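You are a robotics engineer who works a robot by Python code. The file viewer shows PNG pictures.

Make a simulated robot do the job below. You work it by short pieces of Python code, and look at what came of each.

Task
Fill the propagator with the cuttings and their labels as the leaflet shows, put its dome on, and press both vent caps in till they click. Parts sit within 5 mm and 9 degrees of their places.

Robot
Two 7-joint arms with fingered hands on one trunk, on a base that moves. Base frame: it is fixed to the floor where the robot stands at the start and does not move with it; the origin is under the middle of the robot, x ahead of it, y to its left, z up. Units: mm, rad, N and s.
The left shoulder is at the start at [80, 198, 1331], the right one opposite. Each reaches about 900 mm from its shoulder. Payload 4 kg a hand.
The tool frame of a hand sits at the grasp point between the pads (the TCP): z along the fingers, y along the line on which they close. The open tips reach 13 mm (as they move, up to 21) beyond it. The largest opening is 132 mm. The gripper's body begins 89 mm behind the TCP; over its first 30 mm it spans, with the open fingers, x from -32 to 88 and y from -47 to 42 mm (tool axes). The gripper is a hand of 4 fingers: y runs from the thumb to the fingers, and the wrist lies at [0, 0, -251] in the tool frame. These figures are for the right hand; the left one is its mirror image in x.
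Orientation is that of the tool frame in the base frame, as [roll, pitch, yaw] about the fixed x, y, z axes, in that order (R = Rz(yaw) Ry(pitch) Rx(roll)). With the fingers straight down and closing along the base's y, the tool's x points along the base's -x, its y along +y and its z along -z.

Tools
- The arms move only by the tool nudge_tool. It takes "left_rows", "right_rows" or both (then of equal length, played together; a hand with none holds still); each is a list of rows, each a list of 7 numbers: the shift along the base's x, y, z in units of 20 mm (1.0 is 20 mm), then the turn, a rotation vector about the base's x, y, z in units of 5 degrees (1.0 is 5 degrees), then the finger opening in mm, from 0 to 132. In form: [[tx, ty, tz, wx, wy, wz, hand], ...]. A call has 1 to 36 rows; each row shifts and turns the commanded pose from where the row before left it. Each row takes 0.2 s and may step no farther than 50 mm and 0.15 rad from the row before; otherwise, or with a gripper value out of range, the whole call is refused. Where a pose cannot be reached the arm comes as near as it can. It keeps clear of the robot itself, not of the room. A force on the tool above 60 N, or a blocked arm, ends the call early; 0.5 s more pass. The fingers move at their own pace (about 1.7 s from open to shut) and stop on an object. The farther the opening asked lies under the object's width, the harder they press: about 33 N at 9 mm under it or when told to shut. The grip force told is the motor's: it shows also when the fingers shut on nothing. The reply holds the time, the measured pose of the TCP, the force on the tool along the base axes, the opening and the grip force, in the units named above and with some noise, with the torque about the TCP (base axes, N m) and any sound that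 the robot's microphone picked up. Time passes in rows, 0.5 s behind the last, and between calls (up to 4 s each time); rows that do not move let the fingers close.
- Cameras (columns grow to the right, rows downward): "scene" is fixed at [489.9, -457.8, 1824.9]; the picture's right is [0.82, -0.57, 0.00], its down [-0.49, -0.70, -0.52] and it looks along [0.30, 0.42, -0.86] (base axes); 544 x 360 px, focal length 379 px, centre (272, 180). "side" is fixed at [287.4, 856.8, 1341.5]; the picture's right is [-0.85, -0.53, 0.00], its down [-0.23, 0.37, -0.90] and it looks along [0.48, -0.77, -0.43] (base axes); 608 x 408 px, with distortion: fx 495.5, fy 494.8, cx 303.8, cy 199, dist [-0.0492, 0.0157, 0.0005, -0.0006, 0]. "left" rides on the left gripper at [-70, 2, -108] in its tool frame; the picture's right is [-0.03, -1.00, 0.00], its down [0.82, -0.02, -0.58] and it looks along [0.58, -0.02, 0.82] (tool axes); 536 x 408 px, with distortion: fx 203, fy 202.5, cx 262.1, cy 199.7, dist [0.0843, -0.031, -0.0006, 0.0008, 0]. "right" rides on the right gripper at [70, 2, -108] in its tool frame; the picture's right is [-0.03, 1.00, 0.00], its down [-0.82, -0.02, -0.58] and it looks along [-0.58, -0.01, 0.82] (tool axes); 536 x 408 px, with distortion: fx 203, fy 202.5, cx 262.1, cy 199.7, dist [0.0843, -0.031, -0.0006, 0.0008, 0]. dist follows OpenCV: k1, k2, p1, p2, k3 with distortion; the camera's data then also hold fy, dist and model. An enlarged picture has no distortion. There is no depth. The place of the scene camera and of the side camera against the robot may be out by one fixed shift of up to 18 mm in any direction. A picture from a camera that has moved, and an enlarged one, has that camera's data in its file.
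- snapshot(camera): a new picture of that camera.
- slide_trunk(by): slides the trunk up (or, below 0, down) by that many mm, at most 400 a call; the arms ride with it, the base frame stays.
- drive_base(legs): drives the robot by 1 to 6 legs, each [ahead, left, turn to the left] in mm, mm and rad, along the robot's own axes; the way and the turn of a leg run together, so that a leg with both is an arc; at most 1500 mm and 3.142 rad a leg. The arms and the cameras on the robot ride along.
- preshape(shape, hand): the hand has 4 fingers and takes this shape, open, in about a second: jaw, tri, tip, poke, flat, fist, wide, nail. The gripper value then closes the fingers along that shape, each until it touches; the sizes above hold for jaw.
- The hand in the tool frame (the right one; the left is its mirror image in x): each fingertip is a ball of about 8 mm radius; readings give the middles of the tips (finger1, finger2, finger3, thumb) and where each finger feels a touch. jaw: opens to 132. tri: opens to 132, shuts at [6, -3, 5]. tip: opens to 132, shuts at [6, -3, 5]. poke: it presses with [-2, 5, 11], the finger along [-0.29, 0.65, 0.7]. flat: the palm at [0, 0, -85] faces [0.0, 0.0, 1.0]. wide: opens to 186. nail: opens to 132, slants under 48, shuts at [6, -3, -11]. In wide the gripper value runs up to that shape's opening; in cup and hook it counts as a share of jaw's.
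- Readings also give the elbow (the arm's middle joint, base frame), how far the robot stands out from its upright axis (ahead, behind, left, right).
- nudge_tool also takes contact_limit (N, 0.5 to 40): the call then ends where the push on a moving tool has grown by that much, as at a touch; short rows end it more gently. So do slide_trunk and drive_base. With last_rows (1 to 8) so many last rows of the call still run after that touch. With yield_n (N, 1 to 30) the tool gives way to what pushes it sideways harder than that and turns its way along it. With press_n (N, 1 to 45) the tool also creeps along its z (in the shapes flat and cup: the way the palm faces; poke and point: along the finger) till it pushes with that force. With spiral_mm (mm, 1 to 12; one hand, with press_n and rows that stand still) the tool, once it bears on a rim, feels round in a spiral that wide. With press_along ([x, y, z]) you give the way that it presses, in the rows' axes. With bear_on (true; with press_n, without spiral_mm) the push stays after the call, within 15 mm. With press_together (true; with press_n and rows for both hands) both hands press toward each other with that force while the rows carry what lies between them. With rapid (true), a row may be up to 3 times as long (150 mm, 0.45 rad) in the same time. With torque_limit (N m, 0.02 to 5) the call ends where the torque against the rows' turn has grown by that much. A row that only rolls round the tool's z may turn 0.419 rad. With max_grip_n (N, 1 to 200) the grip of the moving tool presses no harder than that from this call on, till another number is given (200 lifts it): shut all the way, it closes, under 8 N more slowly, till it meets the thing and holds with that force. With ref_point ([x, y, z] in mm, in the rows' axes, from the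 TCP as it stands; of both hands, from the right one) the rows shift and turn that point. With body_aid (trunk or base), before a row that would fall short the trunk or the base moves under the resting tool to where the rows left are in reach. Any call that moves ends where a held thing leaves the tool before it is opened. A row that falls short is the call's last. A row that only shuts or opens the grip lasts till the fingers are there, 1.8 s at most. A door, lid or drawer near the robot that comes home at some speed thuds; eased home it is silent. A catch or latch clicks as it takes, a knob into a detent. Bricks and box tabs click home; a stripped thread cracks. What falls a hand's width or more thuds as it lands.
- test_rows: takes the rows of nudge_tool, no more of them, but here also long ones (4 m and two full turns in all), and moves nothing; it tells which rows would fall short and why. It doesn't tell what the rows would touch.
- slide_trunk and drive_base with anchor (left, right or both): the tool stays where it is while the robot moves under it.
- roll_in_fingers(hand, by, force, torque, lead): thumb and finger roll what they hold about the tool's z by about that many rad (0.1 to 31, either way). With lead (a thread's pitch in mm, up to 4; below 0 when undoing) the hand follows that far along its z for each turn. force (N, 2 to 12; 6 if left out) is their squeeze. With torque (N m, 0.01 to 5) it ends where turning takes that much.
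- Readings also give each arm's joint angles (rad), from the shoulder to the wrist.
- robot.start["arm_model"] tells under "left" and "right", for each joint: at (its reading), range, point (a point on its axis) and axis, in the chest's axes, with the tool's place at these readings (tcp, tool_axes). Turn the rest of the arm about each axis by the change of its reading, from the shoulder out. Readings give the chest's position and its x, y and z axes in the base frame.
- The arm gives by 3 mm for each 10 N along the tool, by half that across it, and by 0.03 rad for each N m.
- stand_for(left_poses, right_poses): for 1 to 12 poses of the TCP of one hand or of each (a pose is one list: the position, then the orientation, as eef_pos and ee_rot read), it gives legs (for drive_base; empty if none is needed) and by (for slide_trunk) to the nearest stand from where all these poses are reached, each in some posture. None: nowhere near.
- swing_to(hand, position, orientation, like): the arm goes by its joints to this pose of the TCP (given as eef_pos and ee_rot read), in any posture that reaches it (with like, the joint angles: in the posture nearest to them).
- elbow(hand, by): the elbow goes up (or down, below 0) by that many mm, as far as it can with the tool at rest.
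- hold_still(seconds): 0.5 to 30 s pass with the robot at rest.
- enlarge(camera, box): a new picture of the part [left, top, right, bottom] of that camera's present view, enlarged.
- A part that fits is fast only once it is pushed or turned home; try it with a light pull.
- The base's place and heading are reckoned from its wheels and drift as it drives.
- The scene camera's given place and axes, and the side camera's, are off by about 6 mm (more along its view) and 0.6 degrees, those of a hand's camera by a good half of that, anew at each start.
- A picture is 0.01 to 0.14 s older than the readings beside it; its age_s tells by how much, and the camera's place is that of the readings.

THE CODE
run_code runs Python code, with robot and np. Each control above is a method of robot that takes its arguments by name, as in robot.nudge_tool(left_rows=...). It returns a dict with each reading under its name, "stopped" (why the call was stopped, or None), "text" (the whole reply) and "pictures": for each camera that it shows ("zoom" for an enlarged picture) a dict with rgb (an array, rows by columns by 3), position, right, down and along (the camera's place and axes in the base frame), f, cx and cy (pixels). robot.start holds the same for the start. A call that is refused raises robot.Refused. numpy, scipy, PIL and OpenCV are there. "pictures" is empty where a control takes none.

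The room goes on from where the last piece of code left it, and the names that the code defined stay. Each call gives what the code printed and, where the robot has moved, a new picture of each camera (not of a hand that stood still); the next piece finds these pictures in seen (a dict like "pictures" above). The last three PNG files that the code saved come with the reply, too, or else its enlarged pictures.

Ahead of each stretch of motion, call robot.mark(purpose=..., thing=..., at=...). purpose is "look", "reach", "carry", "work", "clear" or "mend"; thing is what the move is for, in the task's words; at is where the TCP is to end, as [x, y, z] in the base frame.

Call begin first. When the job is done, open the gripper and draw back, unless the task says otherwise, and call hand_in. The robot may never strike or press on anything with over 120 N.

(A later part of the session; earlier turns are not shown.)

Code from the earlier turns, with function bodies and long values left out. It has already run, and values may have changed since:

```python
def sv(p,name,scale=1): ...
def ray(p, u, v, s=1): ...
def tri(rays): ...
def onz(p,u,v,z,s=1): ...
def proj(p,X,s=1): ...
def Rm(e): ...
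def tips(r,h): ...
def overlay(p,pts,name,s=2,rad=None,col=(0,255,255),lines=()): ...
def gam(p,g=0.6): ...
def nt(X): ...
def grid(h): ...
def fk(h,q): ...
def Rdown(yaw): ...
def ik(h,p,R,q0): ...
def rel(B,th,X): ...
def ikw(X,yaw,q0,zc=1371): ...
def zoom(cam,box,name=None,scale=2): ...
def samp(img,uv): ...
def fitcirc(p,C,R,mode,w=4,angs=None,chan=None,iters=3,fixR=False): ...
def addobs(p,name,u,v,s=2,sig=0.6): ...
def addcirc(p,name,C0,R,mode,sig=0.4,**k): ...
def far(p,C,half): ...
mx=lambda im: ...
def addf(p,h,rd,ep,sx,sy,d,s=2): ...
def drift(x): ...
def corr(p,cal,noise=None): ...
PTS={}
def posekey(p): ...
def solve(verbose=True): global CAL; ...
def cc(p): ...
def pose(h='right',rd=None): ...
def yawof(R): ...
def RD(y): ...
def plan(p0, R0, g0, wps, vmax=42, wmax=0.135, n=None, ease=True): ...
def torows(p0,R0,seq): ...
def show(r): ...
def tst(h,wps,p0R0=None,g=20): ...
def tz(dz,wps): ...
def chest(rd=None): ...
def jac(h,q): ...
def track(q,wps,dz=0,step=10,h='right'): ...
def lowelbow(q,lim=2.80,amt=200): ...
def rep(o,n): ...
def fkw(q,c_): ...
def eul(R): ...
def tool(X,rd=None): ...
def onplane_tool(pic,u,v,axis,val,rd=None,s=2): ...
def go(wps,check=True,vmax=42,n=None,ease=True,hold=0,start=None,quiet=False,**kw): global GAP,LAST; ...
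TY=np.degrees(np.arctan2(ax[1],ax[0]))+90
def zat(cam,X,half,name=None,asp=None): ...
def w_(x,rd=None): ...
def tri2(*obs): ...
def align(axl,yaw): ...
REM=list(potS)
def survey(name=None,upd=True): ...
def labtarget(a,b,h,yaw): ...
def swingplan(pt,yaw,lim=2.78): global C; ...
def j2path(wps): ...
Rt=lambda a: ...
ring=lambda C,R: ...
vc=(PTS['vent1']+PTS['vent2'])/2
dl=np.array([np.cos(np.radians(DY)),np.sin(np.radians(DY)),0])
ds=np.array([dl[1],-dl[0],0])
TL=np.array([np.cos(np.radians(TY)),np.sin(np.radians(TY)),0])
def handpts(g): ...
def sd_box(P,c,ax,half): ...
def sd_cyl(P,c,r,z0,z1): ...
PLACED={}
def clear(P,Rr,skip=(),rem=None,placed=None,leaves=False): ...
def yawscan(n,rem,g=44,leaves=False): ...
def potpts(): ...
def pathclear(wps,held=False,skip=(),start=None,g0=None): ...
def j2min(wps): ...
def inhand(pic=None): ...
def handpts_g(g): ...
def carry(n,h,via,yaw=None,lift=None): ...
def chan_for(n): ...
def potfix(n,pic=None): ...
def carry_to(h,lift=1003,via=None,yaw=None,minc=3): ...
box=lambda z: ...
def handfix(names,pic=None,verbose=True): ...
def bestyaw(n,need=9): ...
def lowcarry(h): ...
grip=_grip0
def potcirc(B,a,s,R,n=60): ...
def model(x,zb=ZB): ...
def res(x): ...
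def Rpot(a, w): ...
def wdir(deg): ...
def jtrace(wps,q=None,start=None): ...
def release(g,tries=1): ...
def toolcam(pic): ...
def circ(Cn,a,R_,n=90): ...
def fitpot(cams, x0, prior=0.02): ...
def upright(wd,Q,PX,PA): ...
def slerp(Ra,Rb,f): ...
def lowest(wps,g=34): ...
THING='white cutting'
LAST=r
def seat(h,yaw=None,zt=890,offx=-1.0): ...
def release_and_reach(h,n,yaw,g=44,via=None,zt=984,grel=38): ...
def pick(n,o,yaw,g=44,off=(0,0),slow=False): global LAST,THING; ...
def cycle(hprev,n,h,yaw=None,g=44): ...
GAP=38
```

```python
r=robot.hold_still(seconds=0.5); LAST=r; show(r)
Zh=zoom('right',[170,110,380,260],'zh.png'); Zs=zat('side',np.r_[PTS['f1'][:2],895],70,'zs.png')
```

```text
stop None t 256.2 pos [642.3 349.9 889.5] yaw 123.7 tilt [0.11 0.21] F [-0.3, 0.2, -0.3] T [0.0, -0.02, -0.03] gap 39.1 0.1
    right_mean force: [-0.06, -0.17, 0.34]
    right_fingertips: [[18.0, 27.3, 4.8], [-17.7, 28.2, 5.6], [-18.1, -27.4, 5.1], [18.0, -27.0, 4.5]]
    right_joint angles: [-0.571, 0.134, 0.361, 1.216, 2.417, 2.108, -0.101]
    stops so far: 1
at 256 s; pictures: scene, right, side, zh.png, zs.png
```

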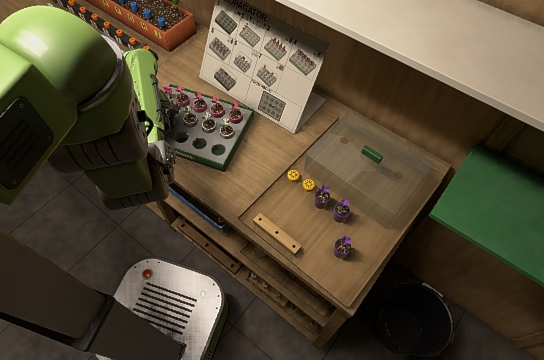

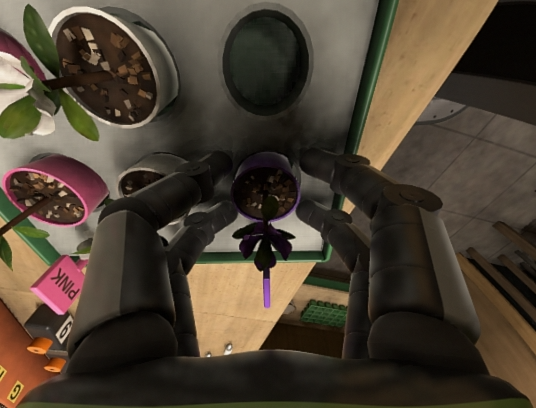

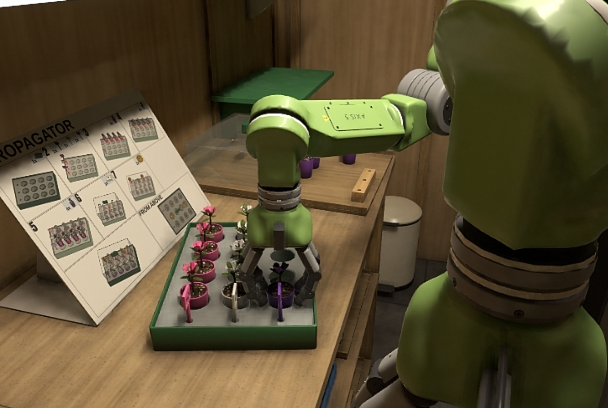

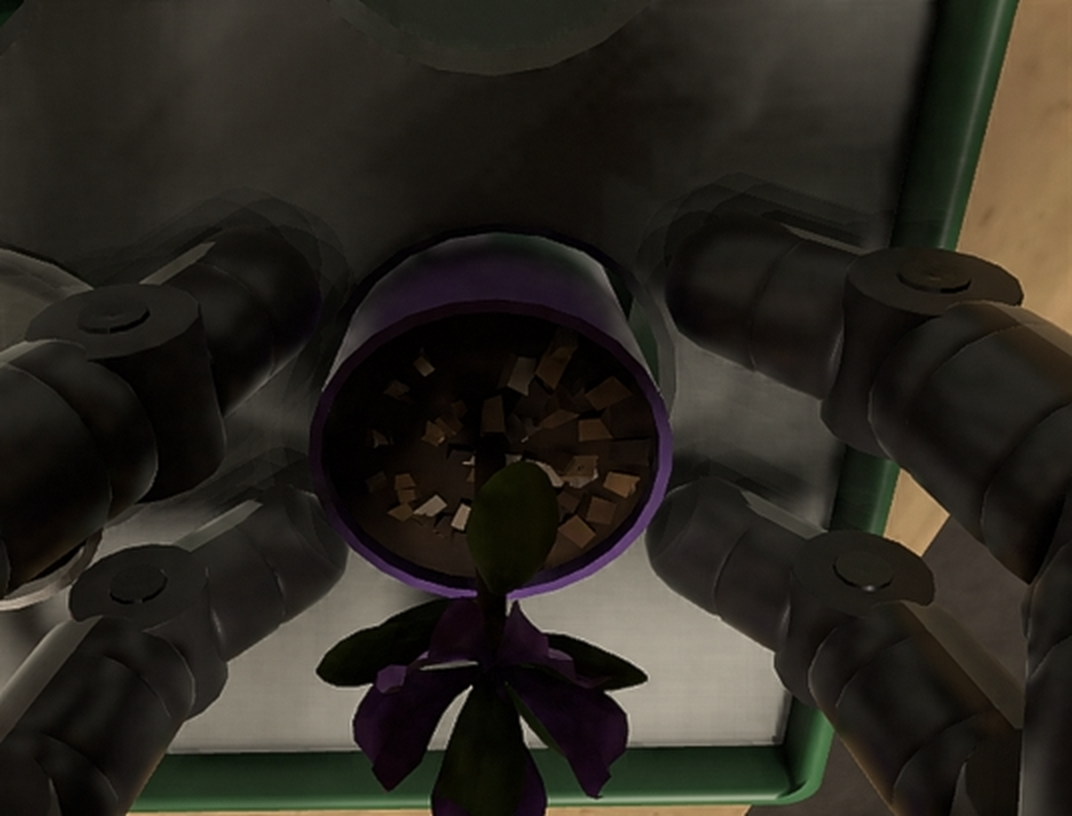

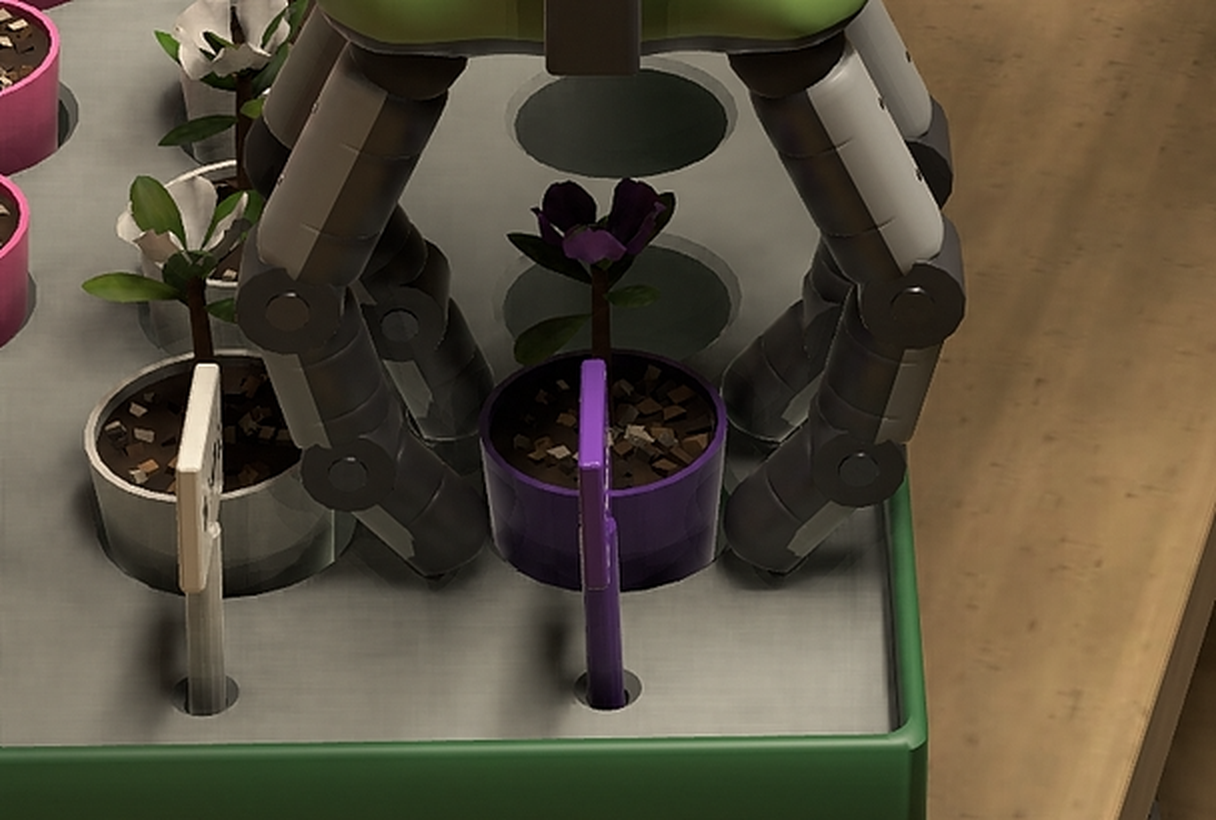

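```python
def release(g):
    global LAST
    r=grip(g); ok=lambda r: 'right_touch' not in r['text'] and np.abs(np.array(r['right_fingertips'])[:,1]).min()>=g/2+8-2.0
    for i in range(2):
        if ok(r): break
        r=robot.hold_still(seconds=0.5); LAST=r; show(r)
    assert ok(r),'not free'
    return r
cycle('f1','V4','f2')
Zs=zat('side',np.r_[PTS['m2'][:2],895],130,'zs.png')
```

```text
yaw V4 123.90875720042004 (np.float64(26.647718711802103), 'V3')
survey {'V2': (0.1, 0.98), 'V3': (0.5, 0.96), 'V4': (0.6, 0.92)}
((1.7, 'm1', [642.0, 350.0, 900.0]), 110) (-0.47, 1.98, 'every row is in reach')
stop None t 260.7 pos [ 850.4 -272.9  970.7] yaw 123.6 tilt [-0.2  -0.07] F [-0.7, 0.6, 0.7] T [0.01, 0.01, 0.02] gap 42.4 0.0
    right_fingertips: [[18.2, 29.9, 5.6], [-18.0, 29.7, 6.1], [-18.4, -30.3, 5.0], [18.4, -28.5, 5.9]]
    right_joint angles: [1.155, -0.176, 0.972, 1.049, 2.269, 2.344, -1.974]
    right joints allow a turn about the tool's z of: [5.236, -1.222]
    stops so far: 1
   err [ 0.82 -2.42  1.7 ] 20 rows
potfix V4 [ 0.37 -0.45] R 20.58 inl 0.96 47 tool [-1.82 -0.98 74.37]
stop None t 262.4 pos [ 850.1 -269.2  896.2] yaw 124.3 tilt [0.23 0.02] F [0.8, -1.3, 0.6] T [-0.02, 0.0, 0.02] gap 42.4 0.1
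    right_fingertips: [[18.2, 29.9, 5.6], [-18.0, 29.7, 6.1], [-18.4, -30.3, 5.0], [18.4, -28.5, 5.9]]
    right_joint angles: [1.15, -0.113, 0.744, 1.045, 2.45, 2.058, -1.801]
    right joints allow a turn about the tool's z of: [4.887, -1.222]
    stops so far: 1
   err [ 0.15  1.73 -1.1 ] 6 rows
stop None t 264.3 pos [ 848.2 -269.2  895.5] yaw 124.3 tilt [ 0.3  -0.07] F [-0.1, 0.0, -0.2] T [-0.02, 0.01, -0.02] gap 21.7 9.8
    right_mean force: [-0.11, 0.2, 0.09]
    right_fingertips: [[18.2, 20.2, 4.8], [-18.5, 18.2, 5.2], [-18.2, -17.0, 4.2], [18.9, -17.4, 4.9]]
    right_touch: [[15.5, 15.9, 3.7], [-14.1, 14.6, 4.7], [-13.9, -12.0, 3.7], [16.3, -13.5, 4.5]]
    right_joint angles: [1.15, -0.119, 0.747, 1.051, 2.45, 2.059, -1.803]
    right joints allow a turn about the tool's z of: [4.887, -1.222]
    stops so far: 1
lift 952 None
((9.5, 'm2', [681.0, 291.0, 937.0]), 115) (-0.46, 1.91, 'every row is in reach')
stop None t 268.5 pos [676.9 298.1 928.9] yaw 124.1 tilt [-0.16  0.17] F [-0.7, -0.5, 0.6] T [0.01, 0.02, 0.01] gap 21.8 9.9
    right_fingertips: [[18.2, 20.2, 4.8], [-18.1, 16.9, 4.5], [-18.0, -16.3, 3.9], [18.9, -17.4, 4.9]]
    right_touch: [[16.4, 14.7, 4.1], [-14.2, 14.0, 4.7], [-13.0, -13.1, 4.2], [15.6, -13.9, 5.5]]
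    right_joint angles: [-0.445, -0.066, 0.6, 1.299, 2.297, 2.311, -0.36]
    right joints allow a turn about the tool's z of: [3.491, -2.793]
    stops so far: 1
   err [-0.08  1.27 -2.1 ] 18 rows
   f3 [0.44 0.75] 21.28 1.0 60
corr [ 1.09 -1.34]
stop None t 271.4 pos [678.2 298.  891.4] yaw 123.7 tilt [-0.16  0.17] F [0.3, 1.6, 0.2] T [0.02, -0.03, 0.0] gap 21.0 9.6
    right_fingertips: [[18.2, 20.2, 4.8], [-18.1, 16.9, 4.5], [-17.9, -16.2, 5.2], [18.9, -17.4, 4.9]]
    right_touch: [[16.4, 16.0, 4.4], [-13.9, 13.5, 4.7], [-14.5, -12.8, 4.0], [16.1, -14.3, 4.3]]
    right_joint angles: [-0.44, -0.033, 0.496, 1.272, 2.398, 2.152, -0.257]
    right joints allow a turn about the tool's z of: [3.316, -2.793]
    stops so far: 1
   err [0.21 1.24 0.9 ] 8 rows
seat z 891.4
at 271 s; pictures: scene, right, side, c.png, zs.png
```

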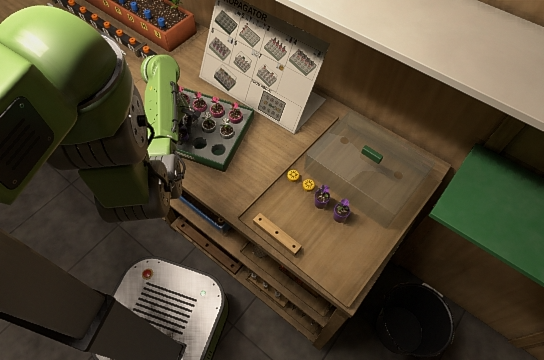

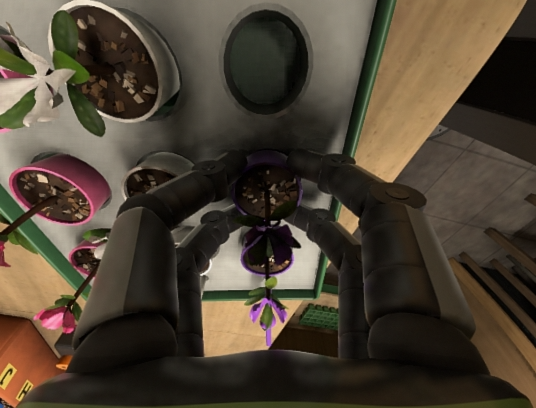

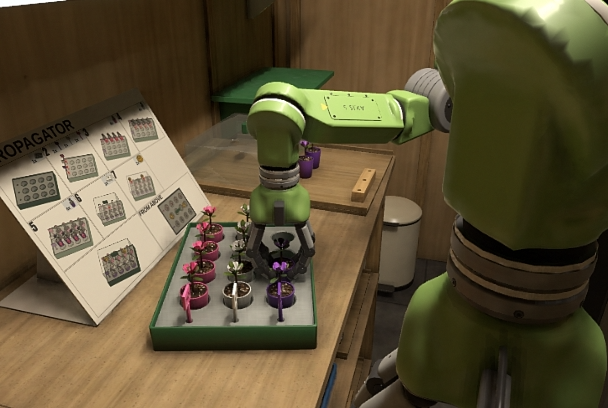

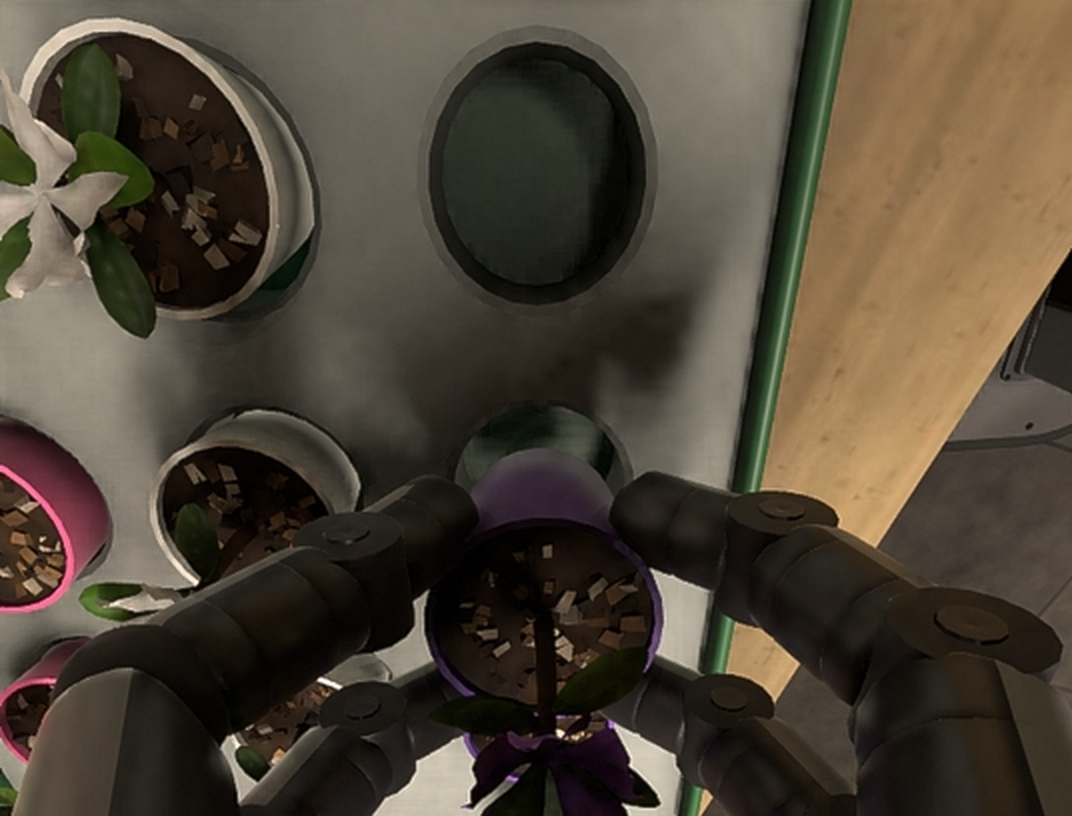

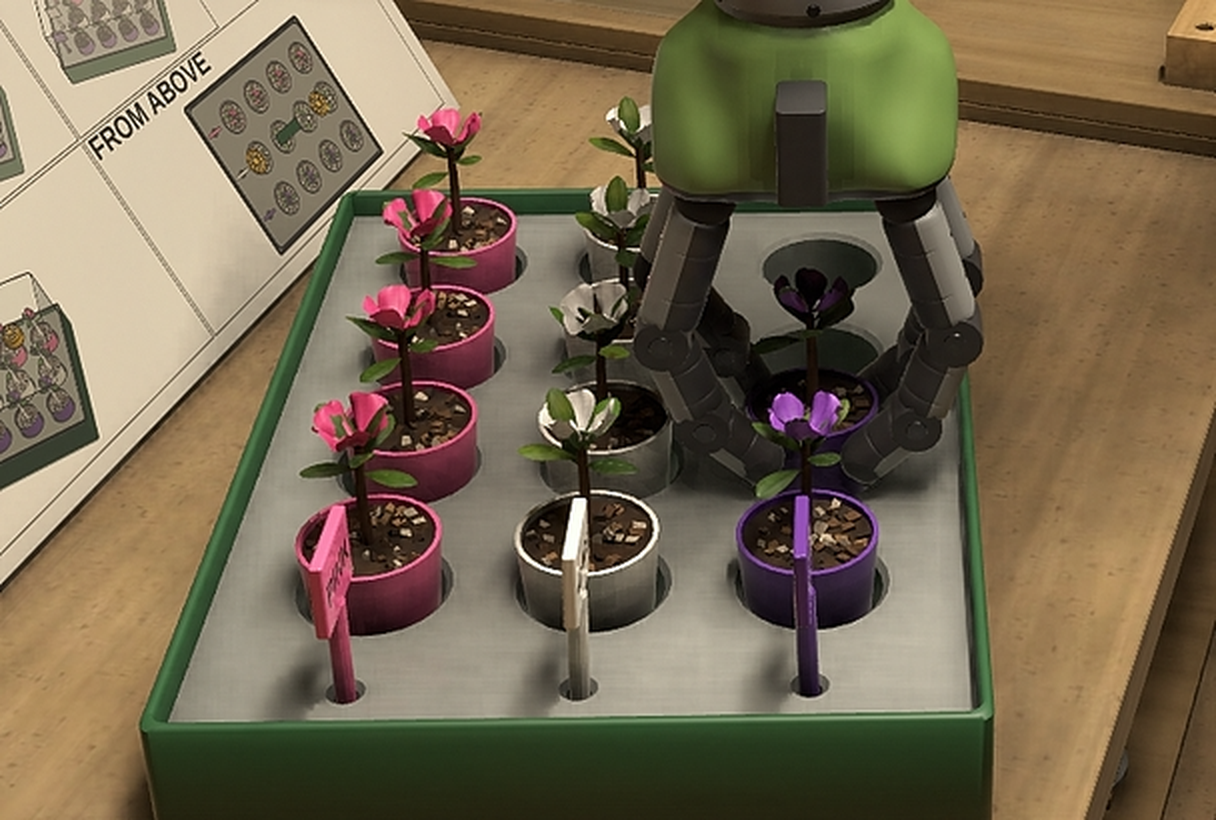

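```python
for n,rem in (('V3',['V2','V3']),('V2',['V2','V3']),('V2',['V2']),('V3',['V3'])):
    print(n,rem,[(y,round(float(c[0]),0),c[1]) for c,y in yawscan(n,rem) if c[0]>2])
```

```text
V3 ['V2', 'V3'] []
V2 ['V2', 'V3'] []
V2 ['V2'] [(-20, 3.0, 'dome'), (-15, 6.0, 'dome'), (-10, 9.0, 'dome'), (-5, 13.0, 'dome'), (0, 16.0, 'dome'), (5, 21.0, 'dome'), (10, 25.0, 'dome'), (15, 28.0, 'dome'), (20, 23.0, 'dome'), (25, 19.0, 'dome'), (30, 15.0, 'dome'), (35, 11.0, 'dome'), (40, 8.0, 'dome'), (45, 5.0, 'dome')]
V3 ['V3'] [(-15, 5.0, 'dome'), (-10, 8.0, 'dome'), (-5, 12.0, 'dome'), (0, 15.0, 'dome'), (5, 20.0, 'dome'), (10, 24.0, 'dome'), (15, 27.0, 'dome'), (20, 22.0, 'dome'), (25, 18.0, 'dome'), (30, 14.0, 'dome'), (35, 10.0, 'dome'), (40, 7.0, 'dome'), (45, 4.0, 'dome')]
at 271 s; pictures: none, as the robot has not moved
```

```python
for n in ('V3','V2'):
  for g in (38,40,44):
    print(n,g,[(y,round(float(c[0]),1),c[1][:2]) for c,y in yawscan(n,['V2','V3'],g=g) if c[0]>-1.5])
print([( (PTS[n]-vc)@ds) for n in ('V2','V3')])
Zb=zoom('scene',[280,160,370,240],'zb.png')
```

```text
V3 38 [(15, 1.9, 'V2'), (55, -0.9, 'do'), (155, -0.1, 'do')]
V3 40 [(15, 1.5, 'V2'), (55, -1.3, 'do'), (155, -0.4, 'do')]
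V3 44 [(15, 0.8, 'V2'), (155, -1.2, 'do')]
V2 38 [(15, 1.9, 'V3'), (55, 0.1, 'do'), (150, -1.3, 'do'), (155, 0.5, 'V3')]
V2 40 [(15, 1.5, 'V3'), (55, -0.3, 'do'), (155, 0.0, 'V3')]
V2 44 [(15, 0.8, 'V3'), (55, -1.0, 'do'), (155, -0.9, 'V3')]
[np.float64(-165.93420702391748), np.float64(-164.92332975835052)]
at 271 s; pictures: zb.png
```

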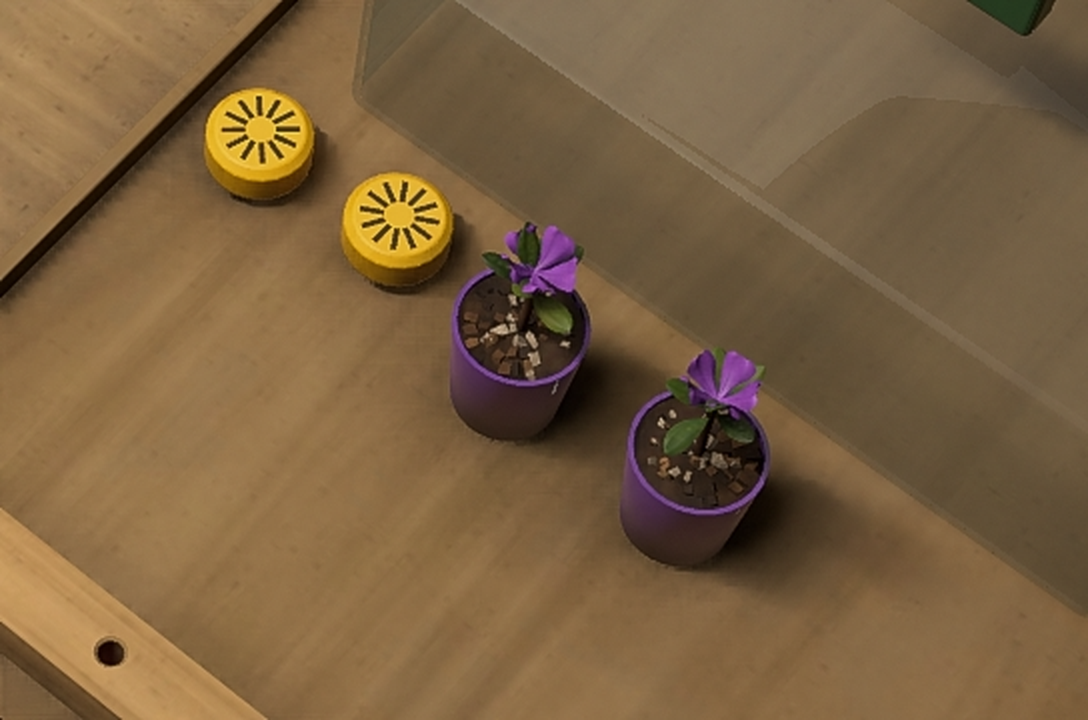

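```python
o=release_and_reach('f2','V3',15,g=41,grel=37)
pick(n:='V3',o,15,g=41,off=-1.0*dl[:2],slow=True)
carry_to('f3',via=lowcarry('f3')); seat('f3',zt=890.5)
Zs=zat('side',np.r_[PTS['m2'][:2],895],130,'zs.png')
```

```text
survey {'V2': (0.1, 0.98), 'V3': (0.5, 0.96)}
((1.4, 'm2', [678.0, 298.0, 901.0]), 83) (-0.38, 0.51, 'every row is in reach')
stop None t 272.8 pos [678.4 297.6 891.2] yaw 123.7 tilt [-0.17  0.09] F [0.7, -0.1, 0.2] T [0.03, 0.02, -0.01] gap 36.3 0.1
    right_mean force: [-0.31, 0.69, 0.07]
    right_fingertips: [[18.6, 27.2, 5.1], [-17.8, 26.4, 5.8], [-18.0, -27.1, 5.6], [18.3, -27.5, 6.0]]
    right_joint angles: [-0.44, -0.033, 0.496, 1.272, 2.396, 2.152, -0.258]
    right joints allow a turn about the tool's z of: [3.316, -2.793]
    stops so far: 1
stop None t 277.6 pos [ 916.2 -191.5  971.1] yaw 15.2 tilt [-0.32 -0.12] F [0.5, 0.3, 1.0] T [-0.01, -0.01, 0.0] gap 39.4 0.0
    right_fingertips: [[18.9, 27.3, 4.7], [-17.6, 28.7, 5.1], [-17.5, -28.2, 5.8], [17.5, -27.8, 6.6]]
    right_joint angles: [0.923, 0.101, 0.567, 1.241, 2.183, 2.464, 0.065]
    right joints allow a turn about the tool's z of: [2.967, -3.316]
    stops so far: 1
   err [ 1.03 -1.45  2.1 ] 19 rows
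potfix V3 [ 0.66 -0.98] R 20.69 inl 0.94 52 tool [-0.21  0.59 74.79]
stop None t 279.7 pos [ 914.8 -192.6  895.2] yaw 15.0 tilt [-0.05 -0.05] F [0.2, 0.4, 0.5] T [0.01, -0.03, 0.0] gap 39.4 0.1
    right_fingertips: [[18.9, 27.3, 4.7], [-17.6, 28.7, 5.1], [-17.5, -28.2, 5.8], [17.5, -27.8, 6.6]]
    right_joint angles: [0.927, 0.164, 0.349, 1.223, 2.391, 2.157, 0.272]
    right joints allow a turn about the tool's z of: [2.618, -3.316]
    stops so far: 1
   err [-1.27 -0.59 -2.1 ] 8 rows
stop None t 281.5 pos [ 914.9 -191.9  895.7] yaw 15.0 tilt [-0.05 -0.05] F [-0.2, 0.5, 0.5] T [0.0, 0.01, 0.02] gap 21.2 9.8
    right_mean force: [0.09, -0.01, 0.03]
    right_fingertips: [[18.1, 19.4, 5.3], [-18.9, 19.9, 4.8], [-18.4, -17.4, 4.6], [19.6, -16.0, 4.6]]
    right_touch: [[14.5, 15.2, 4.2], [-14.9, 16.5, 4.0], [-15.5, -12.6, 4.4], [14.1, -13.0, 4.2]]
    right_joint angles: [0.927, 0.157, 0.354, 1.229, 2.388, 2.164, 0.269]
    right joints allow a turn about the tool's z of: [2.793, -3.316]
    stops so far: 1
Traceback (most recent call last):
  File "code110", line 4, in <module>
    carry_to('f3',via=lowcarry('f3')); seat('f3',zt=890.5)
                      ~~~~~~~~^^^^^^
  File "code77", line 17, in lowcarry
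    raise RuntimeError('no way')
RuntimeError: no way
at 282 s; pictures: scene, right, side, 585_zoom.png, 590_zoom.png
```

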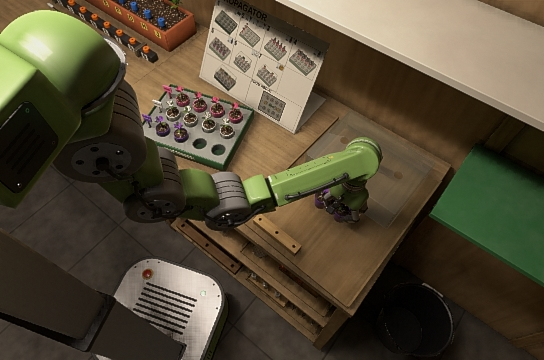

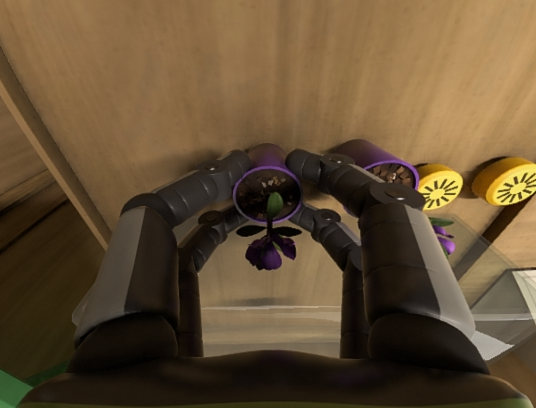

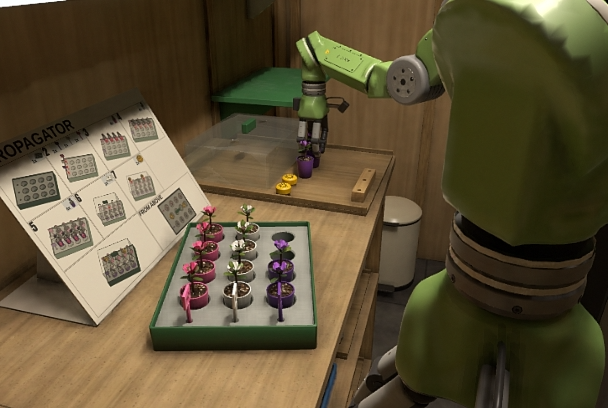

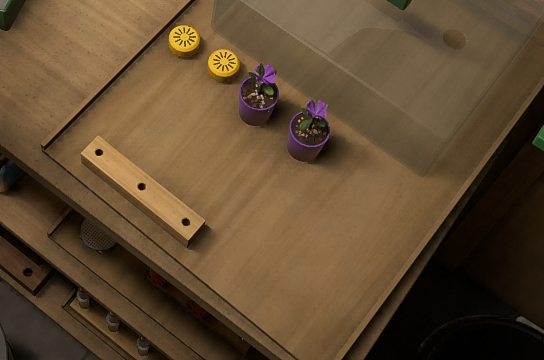

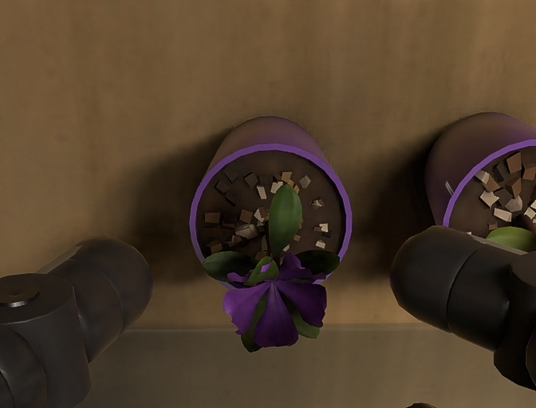

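```python
p,R=pose(); y0=yawof(R); Y=lambda f: y0+(TY-y0)*f; E=np.r_[(PTS['f4']-75*TL)[:2],0]
via=[([p[0],p[1],928],y0),([*(p-ds*34+dl*4)[:2],953],Y(0.06)),([826,-130,955],Y(0.28)),([808,-20,956],Y(0.55)),([E[0],E[1],958],Y(0.92))]
carry_to('f3',via=via,minc=2.5); seat('f3',zt=890.5)
Zs=zat('side',np.r_[PTS['m2'][:2],895],130,'zs.png'); survey()
```

```text
((4.8, 'V2', [915.0, -192.0, 906.0]), 83) (-0.42, 0.85, 'every row is in reach')
stop None t 286.7 pos [713.9 245.  929.7] yaw 123.7 tilt [-0.11 -0.  ] F [-0.1, 0.5, -0.4] T [0.0, 0.01, 0.04] gap 21.1 9.7
    right_fingertips: [[18.1, 19.4, 5.3], [-18.9, 19.9, 4.8], [-18.4, -17.4, 4.6], [19.6, -16.0, 4.6]]
    right_touch: [[15.1, 14.3, 4.4], [-13.4, 16.2, 4.0], [-14.5, -14.1, 3.7], [14.4, -13.4, 3.6]]
    right_joint angles: [-0.295, -0.168, 0.644, 1.384, 2.257, 2.367, -0.541]
    right joints allow a turn about the tool's z of: [3.665, -2.618]
    stops so far: 1
   err [ 1.37  1.25 -1.3 ] 20 rows
   f4 [ 0.55 -0.6 ] 21.41 1.0 60
corr [-0.26 -2.68]
stop None t 288.8 pos [712.9 242.  892.4] yaw 123.7 tilt [-0.17  0.09] F [0.4, 1.4, 0.4] T [0.0, 0.0, -0.01] gap 21.2 10.2
    right_fingertips: [[18.4, 17.8, 5.6], [-18.9, 19.9, 4.8], [-18.4, -17.4, 4.6], [18.0, -15.4, 5.3]]
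    right_touch: [[14.9, 15.6, 4.1], [-15.0, 16.0, 3.7], [-14.9, -14.7, 3.7], [14.2, -13.9, 3.8]]
    right_joint angles: [-0.29, -0.14, 0.538, 1.372, 2.363, 2.206, -0.44]
    right joints allow a turn about the tool's z of: [3.491, -2.618]
    stops so far: 1
   err [-0.74 -0.32  1.9 ] 8 rows
seat z 892.4
survey {'V2': (0.1, 1.0)}
at 289 s; pictures: scene, right, side, c.png, zs.png
```

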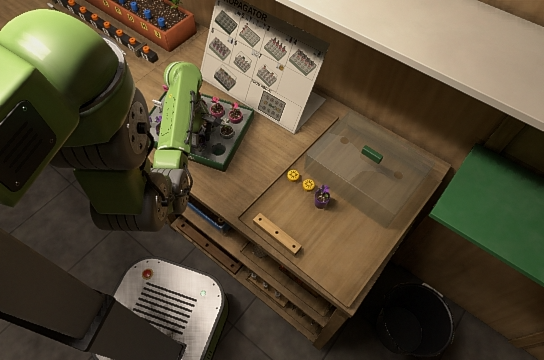

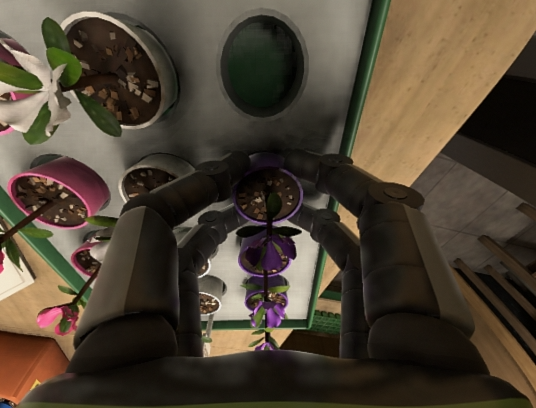

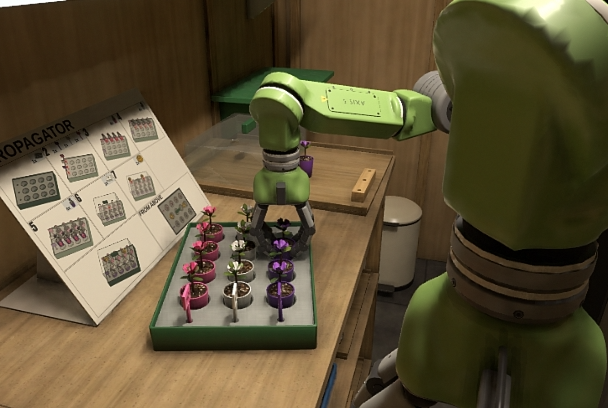

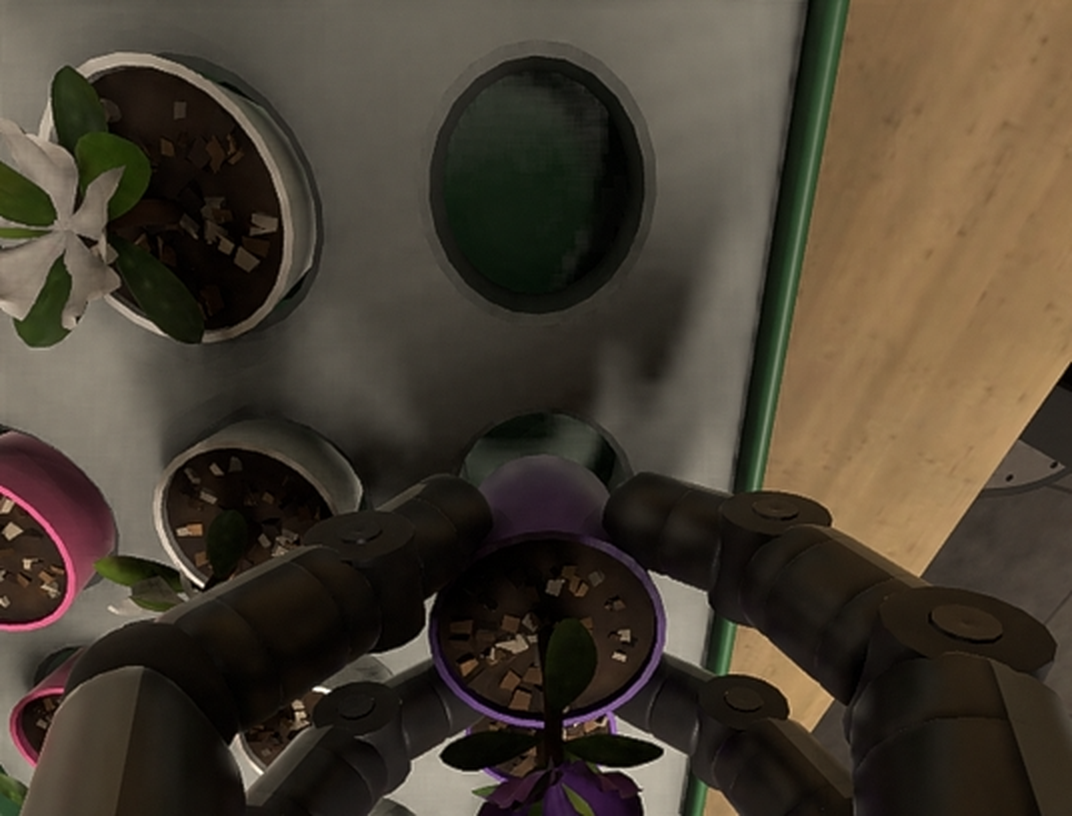

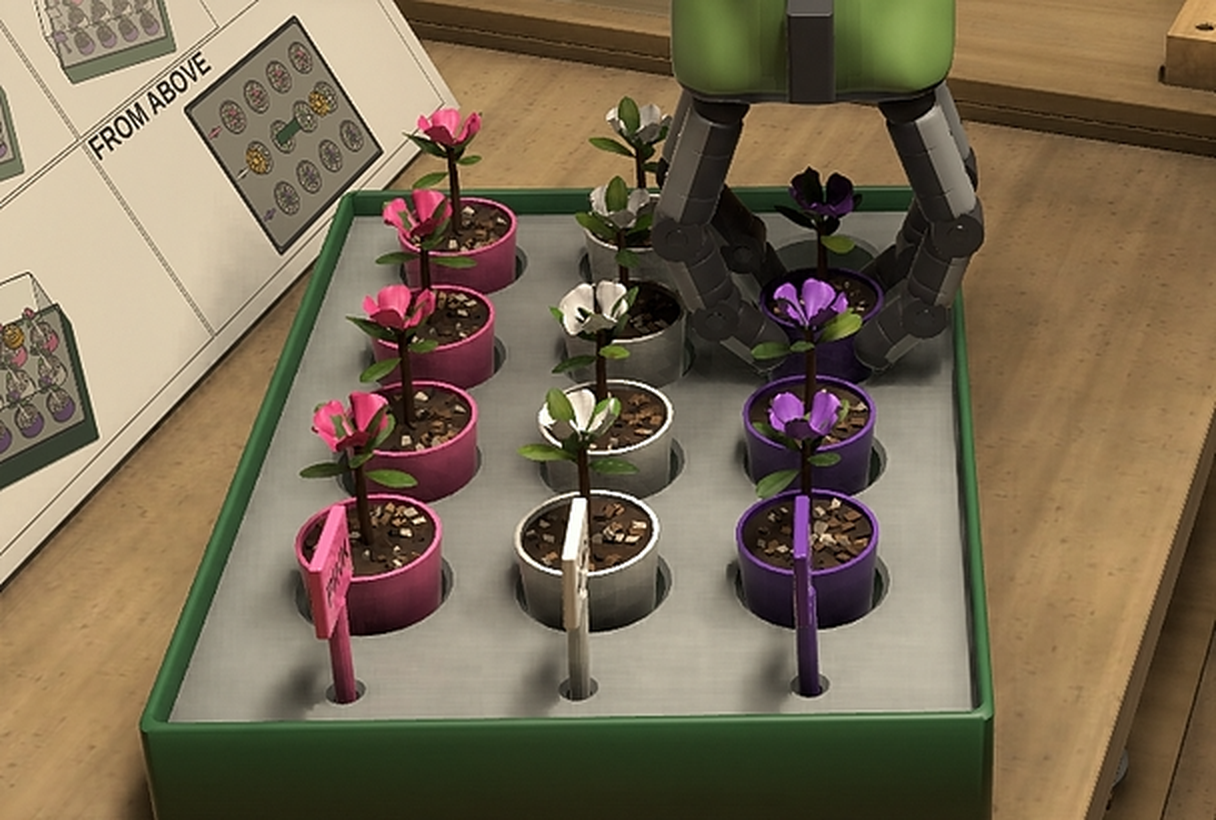

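```python
o=release_and_reach('f3','V2',172,g=44,grel=37)
pick('V2',o,172,g=44)
p,R=pose(); y0=yawof(R)%360; Y=lambda f: y0+(TY-y0)*f; d=np.r_[(PTS['f4']-50*TL-p)[:2],0]; d/=np.linalg.norm(d)
via=[([p[0],p[1],926],y0),([*(p+d*18-ds*8)[:2],952],Y(0.05)),([*(p+d*150-ds*8)[:2],954],Y(0.6))]
carry_to('f4',via=via); seat('f4',zt=890.5)
Zs=zat('side',np.r_[PTS['m2'][:2],895],130,'zs.png')
```

```text
survey {'V2': (0.1, 1.0)}
((1.4, 'm3', [713.0, 242.0, 899.0]), 82) (-0.48, 2.42, 'every row is in reach')
stop None t 290.1 pos [713.  241.5 892.6] yaw 123.7 tilt [-0.11 -0.  ] F [0.3, -0.6, 0.2] T [-0.01, 0.0, -0.03] gap 37.8 0.0
    right_mean force: [-0.29, 0.28, -0.05]
    right_fingertips: [[18.8, 26.4, 4.9], [-18.2, 26.9, 5.2], [-18.2, -27.7, 5.1], [17.9, -26.4, 5.7]]
    right_joint angles: [-0.29, -0.14, 0.538, 1.372, 2.361, 2.208, -0.44]
    right joints allow a turn about the tool's z of: [3.491, -2.618]
    stops so far: 1
stop None t 293.4 pos [ 897.7 -126.5  970.4] yaw 172.6 tilt [-0.09  0.22] F [-0.3, -0.2, -0.1] T [0.01, 0.01, 0.03] gap 43.4 0.1
    right_fingertips: [[18.1, 30.0, 5.3], [-17.8, 30.0, 4.8], [-18.7, -30.1, 5.3], [17.7, -29.6, 4.7]]
    right_joint angles: [0.789, -0.23, 1.082, 0.972, 2.306, 2.3, -2.429]
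    right joints allow a turn about the tool's z of: [5.76, -0.698]
    stops so far: 1
   err [-0.23 -0.68  1.4 ] 14 rows
potfix V2 [ 1.09 -1.75] R 20.62 inl 0.94 50 tool [ 1.6   1.15 74.07]
stop None t 295.5 pos [ 899.  -127.9  895.7] yaw 172.0 tilt [0.13 0.13] F [0.1, -0.1, -1.4] T [-0.01, -0.02, 0.03] gap 43.4 0.1
    right_fingertips: [[18.1, 30.0, 5.3], [-17.8, 30.0, 4.8], [-18.7, -30.1, 5.3], [17.7, -29.6, 4.7]]
    right_joint angles: [0.791, -0.152, 0.853, 0.96, 2.463, 2.039, -2.264]
    right joints allow a turn about the tool's z of: [5.411, -0.698]
    stops so far: 1
   err [-0.02 -0.34 -1.6 ] 6 rows
stop None t 296.8 pos [ 898.8 -127.9  895.5] yaw 172.0 tilt [0.13 0.13] F [0.1, -0.2, 0.5] T [-0.01, 0.02, -0.02] gap 23.2 6.9
    right_mean force: [0.04, -0.12, -0.18]
    right_fingertips: [[17.9, 17.0, 4.4], [-17.6, 19.7, 5.2], [-18.6, -19.7, 4.7], [18.5, -18.1, 5.1]]
    right_touch: [[14.2, 15.1, 4.4], [-15.2, 16.2, 4.1], [-14.7, -16.5, 3.9], [14.7, -12.5, 3.7]]
    right_joint angles: [0.791, -0.152, 0.853, 0.958, 2.463, 2.039, -2.264]
    right joints allow a turn about the tool's z of: [5.411, -0.698]
    stops so far: 1
((9.3, 'm4', [751.0, 187.0, 935.0]), 81) (-0.44, 2.34, 'every row is in reach')
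stop None t 300.4 pos [748.  190.1 933.2] yaw 123.8 tilt [-0.35 -0.16] F [0.2, -0.7, -0.4] T [-0.01, -0.02, -0.02] gap 23.2 10.0
    right_fingertips: [[18.3, 17.4, 5.0], [-17.6, 19.7, 5.2], [-18.6, -19.7, 4.7], [19.3, -16.7, 3.8]]
    right_touch: [[14.4, 13.7, 3.9], [-14.8, 15.2, 3.8], [-14.9, -15.7, 3.5], [15.1, -13.0, 2.7]]
    right_joint angles: [-0.131, -0.278, 0.763, 1.37, 2.258, 2.365, -0.705]
    right joints allow a turn about the tool's z of: [3.84, -2.443]
    stops so far: 1
   err [-0.04 -0.57  2.2 ] 12 rows
corr [1.09 0.23]
stop None t 302.6 pos [750.2 191.7 891. ] yaw 123.8 tilt [-0.12  0.12] F [-0.5, -0.7, -0.1] T [0.02, 0.0, 0.01] gap 23.0 10.3
    right_fingertips: [[18.3, 17.4, 5.0], [-17.6, 19.7, 5.2], [-18.6, -19.7, 4.7], [19.3, -16.7, 3.8]]
    right_touch: [[14.5, 13.5, 4.0], [-15.7, 14.7, 4.1], [-14.2, -17.1, 5.2], [14.6, -12.3, 3.8]]
    right_joint angles: [-0.129, -0.227, 0.625, 1.351, 2.382, 2.175, -0.585]
    right joints allow a turn about the tool's z of: [3.665, -2.443]
    stops so far: 1
   err [1.11 1.37 0.5 ] 9 rows
seat z 891.0
at 303 s; pictures: scene, right, side, c.png, zs.png
```

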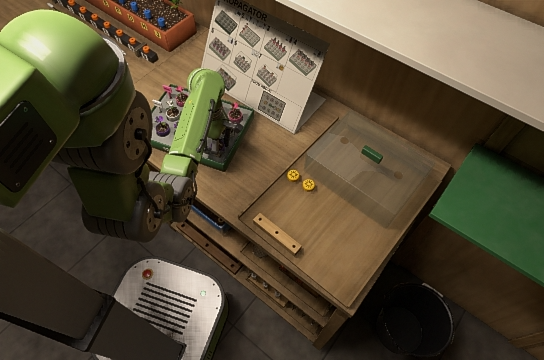

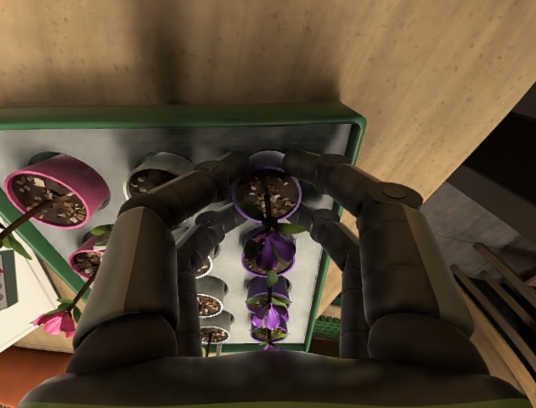

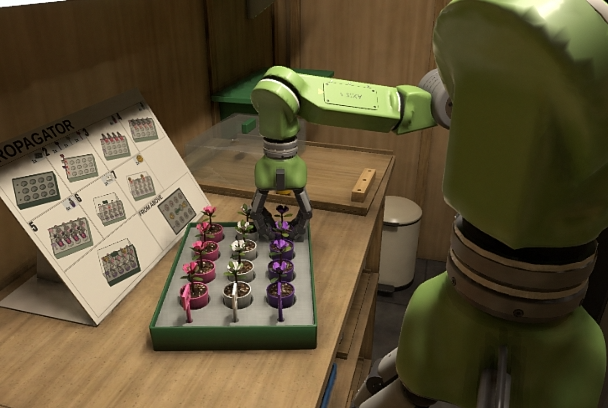

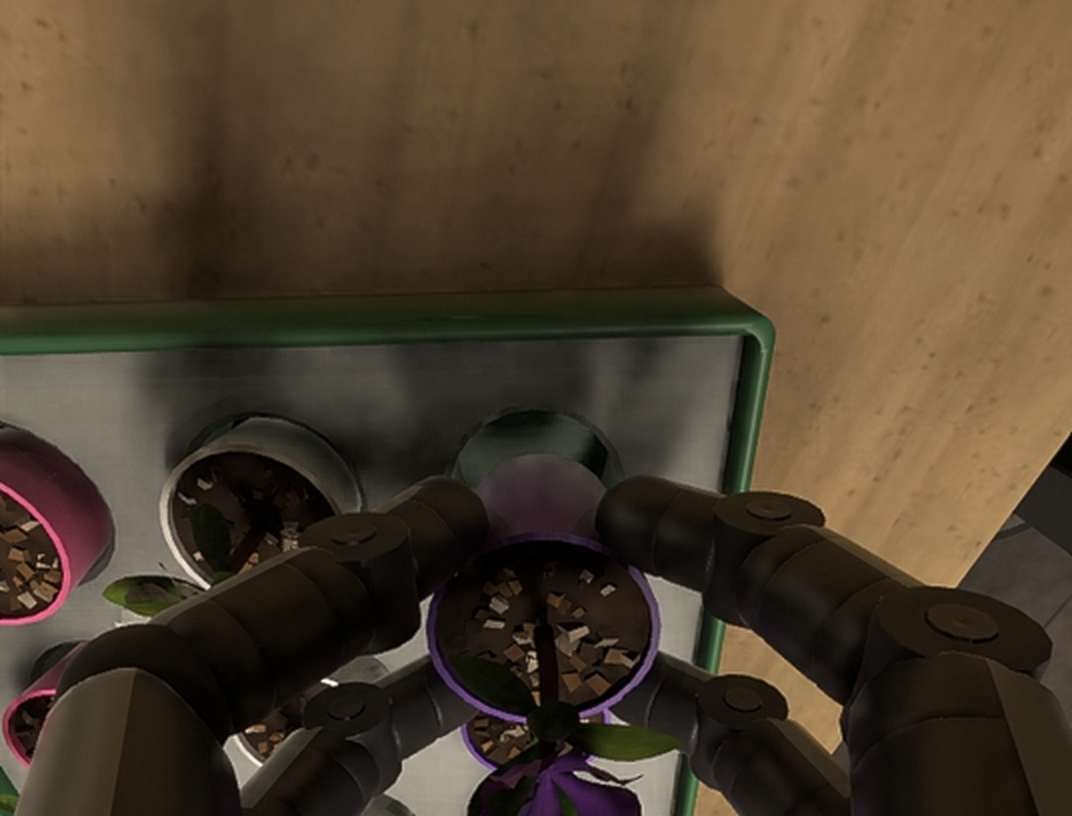

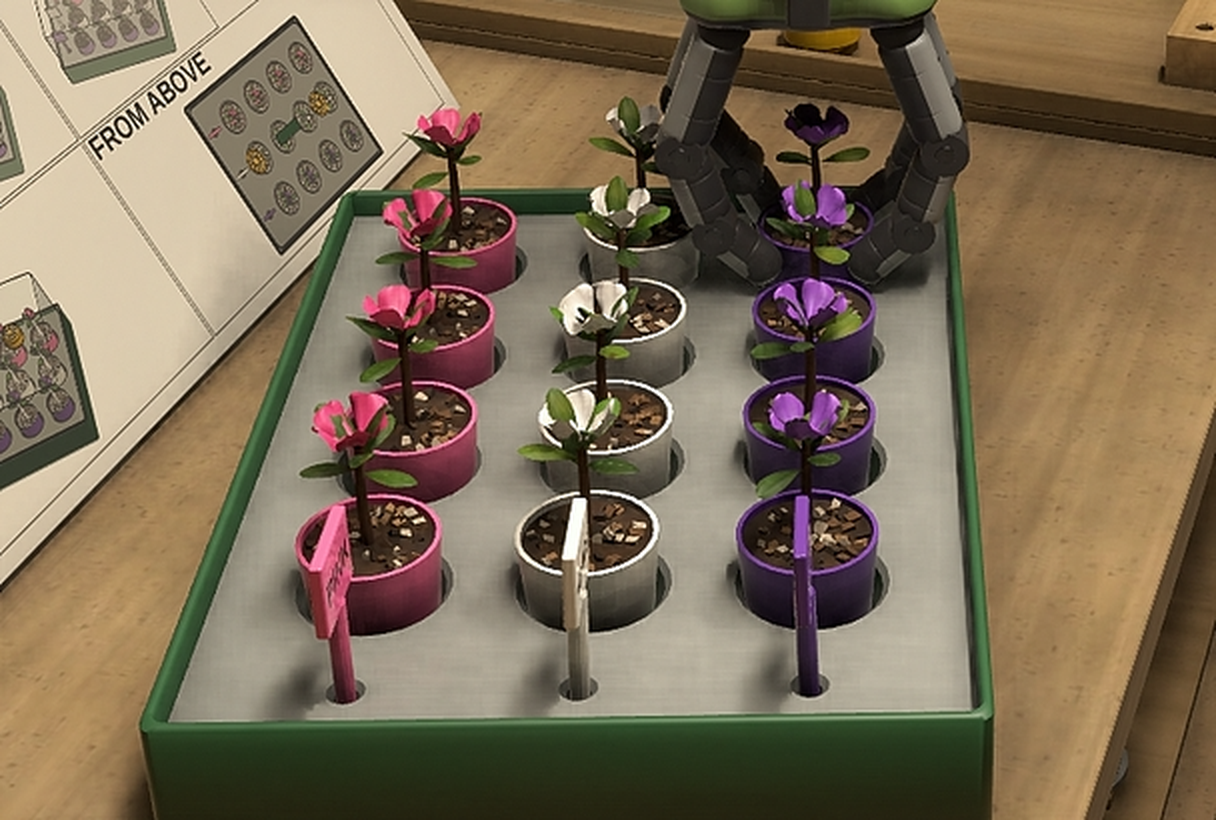

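```python
Zd=zoom('scene',[295,105,455,235]); qd=cc(Zd)
def rect(C,a,b,ha,hb,z): return np.array([np.r_[(C+sa*ha*a+sb*hb*b)[:2],z] for sa,sb in((1,1),(1,-1),(-1,-1),(-1,1),(1,1))])
overlay(qd,[PTS['vent1'],PTS['vent2']],'zd.png',lines=[rect(vc,dl,ds,146.5,110,849.5),rect(vc,dl,ds,146.5,110,940),rect(vc,dl,ds,30,7.5,965.6)])
Zh=zat('scene',[1068,-122.8,955],40,'zh.png')
Zs=zat('side',[1068,-122.8,930],110,'zs.png')
```

```text
at 303 s; pictures: zd.png, zh.png, zs.png
```

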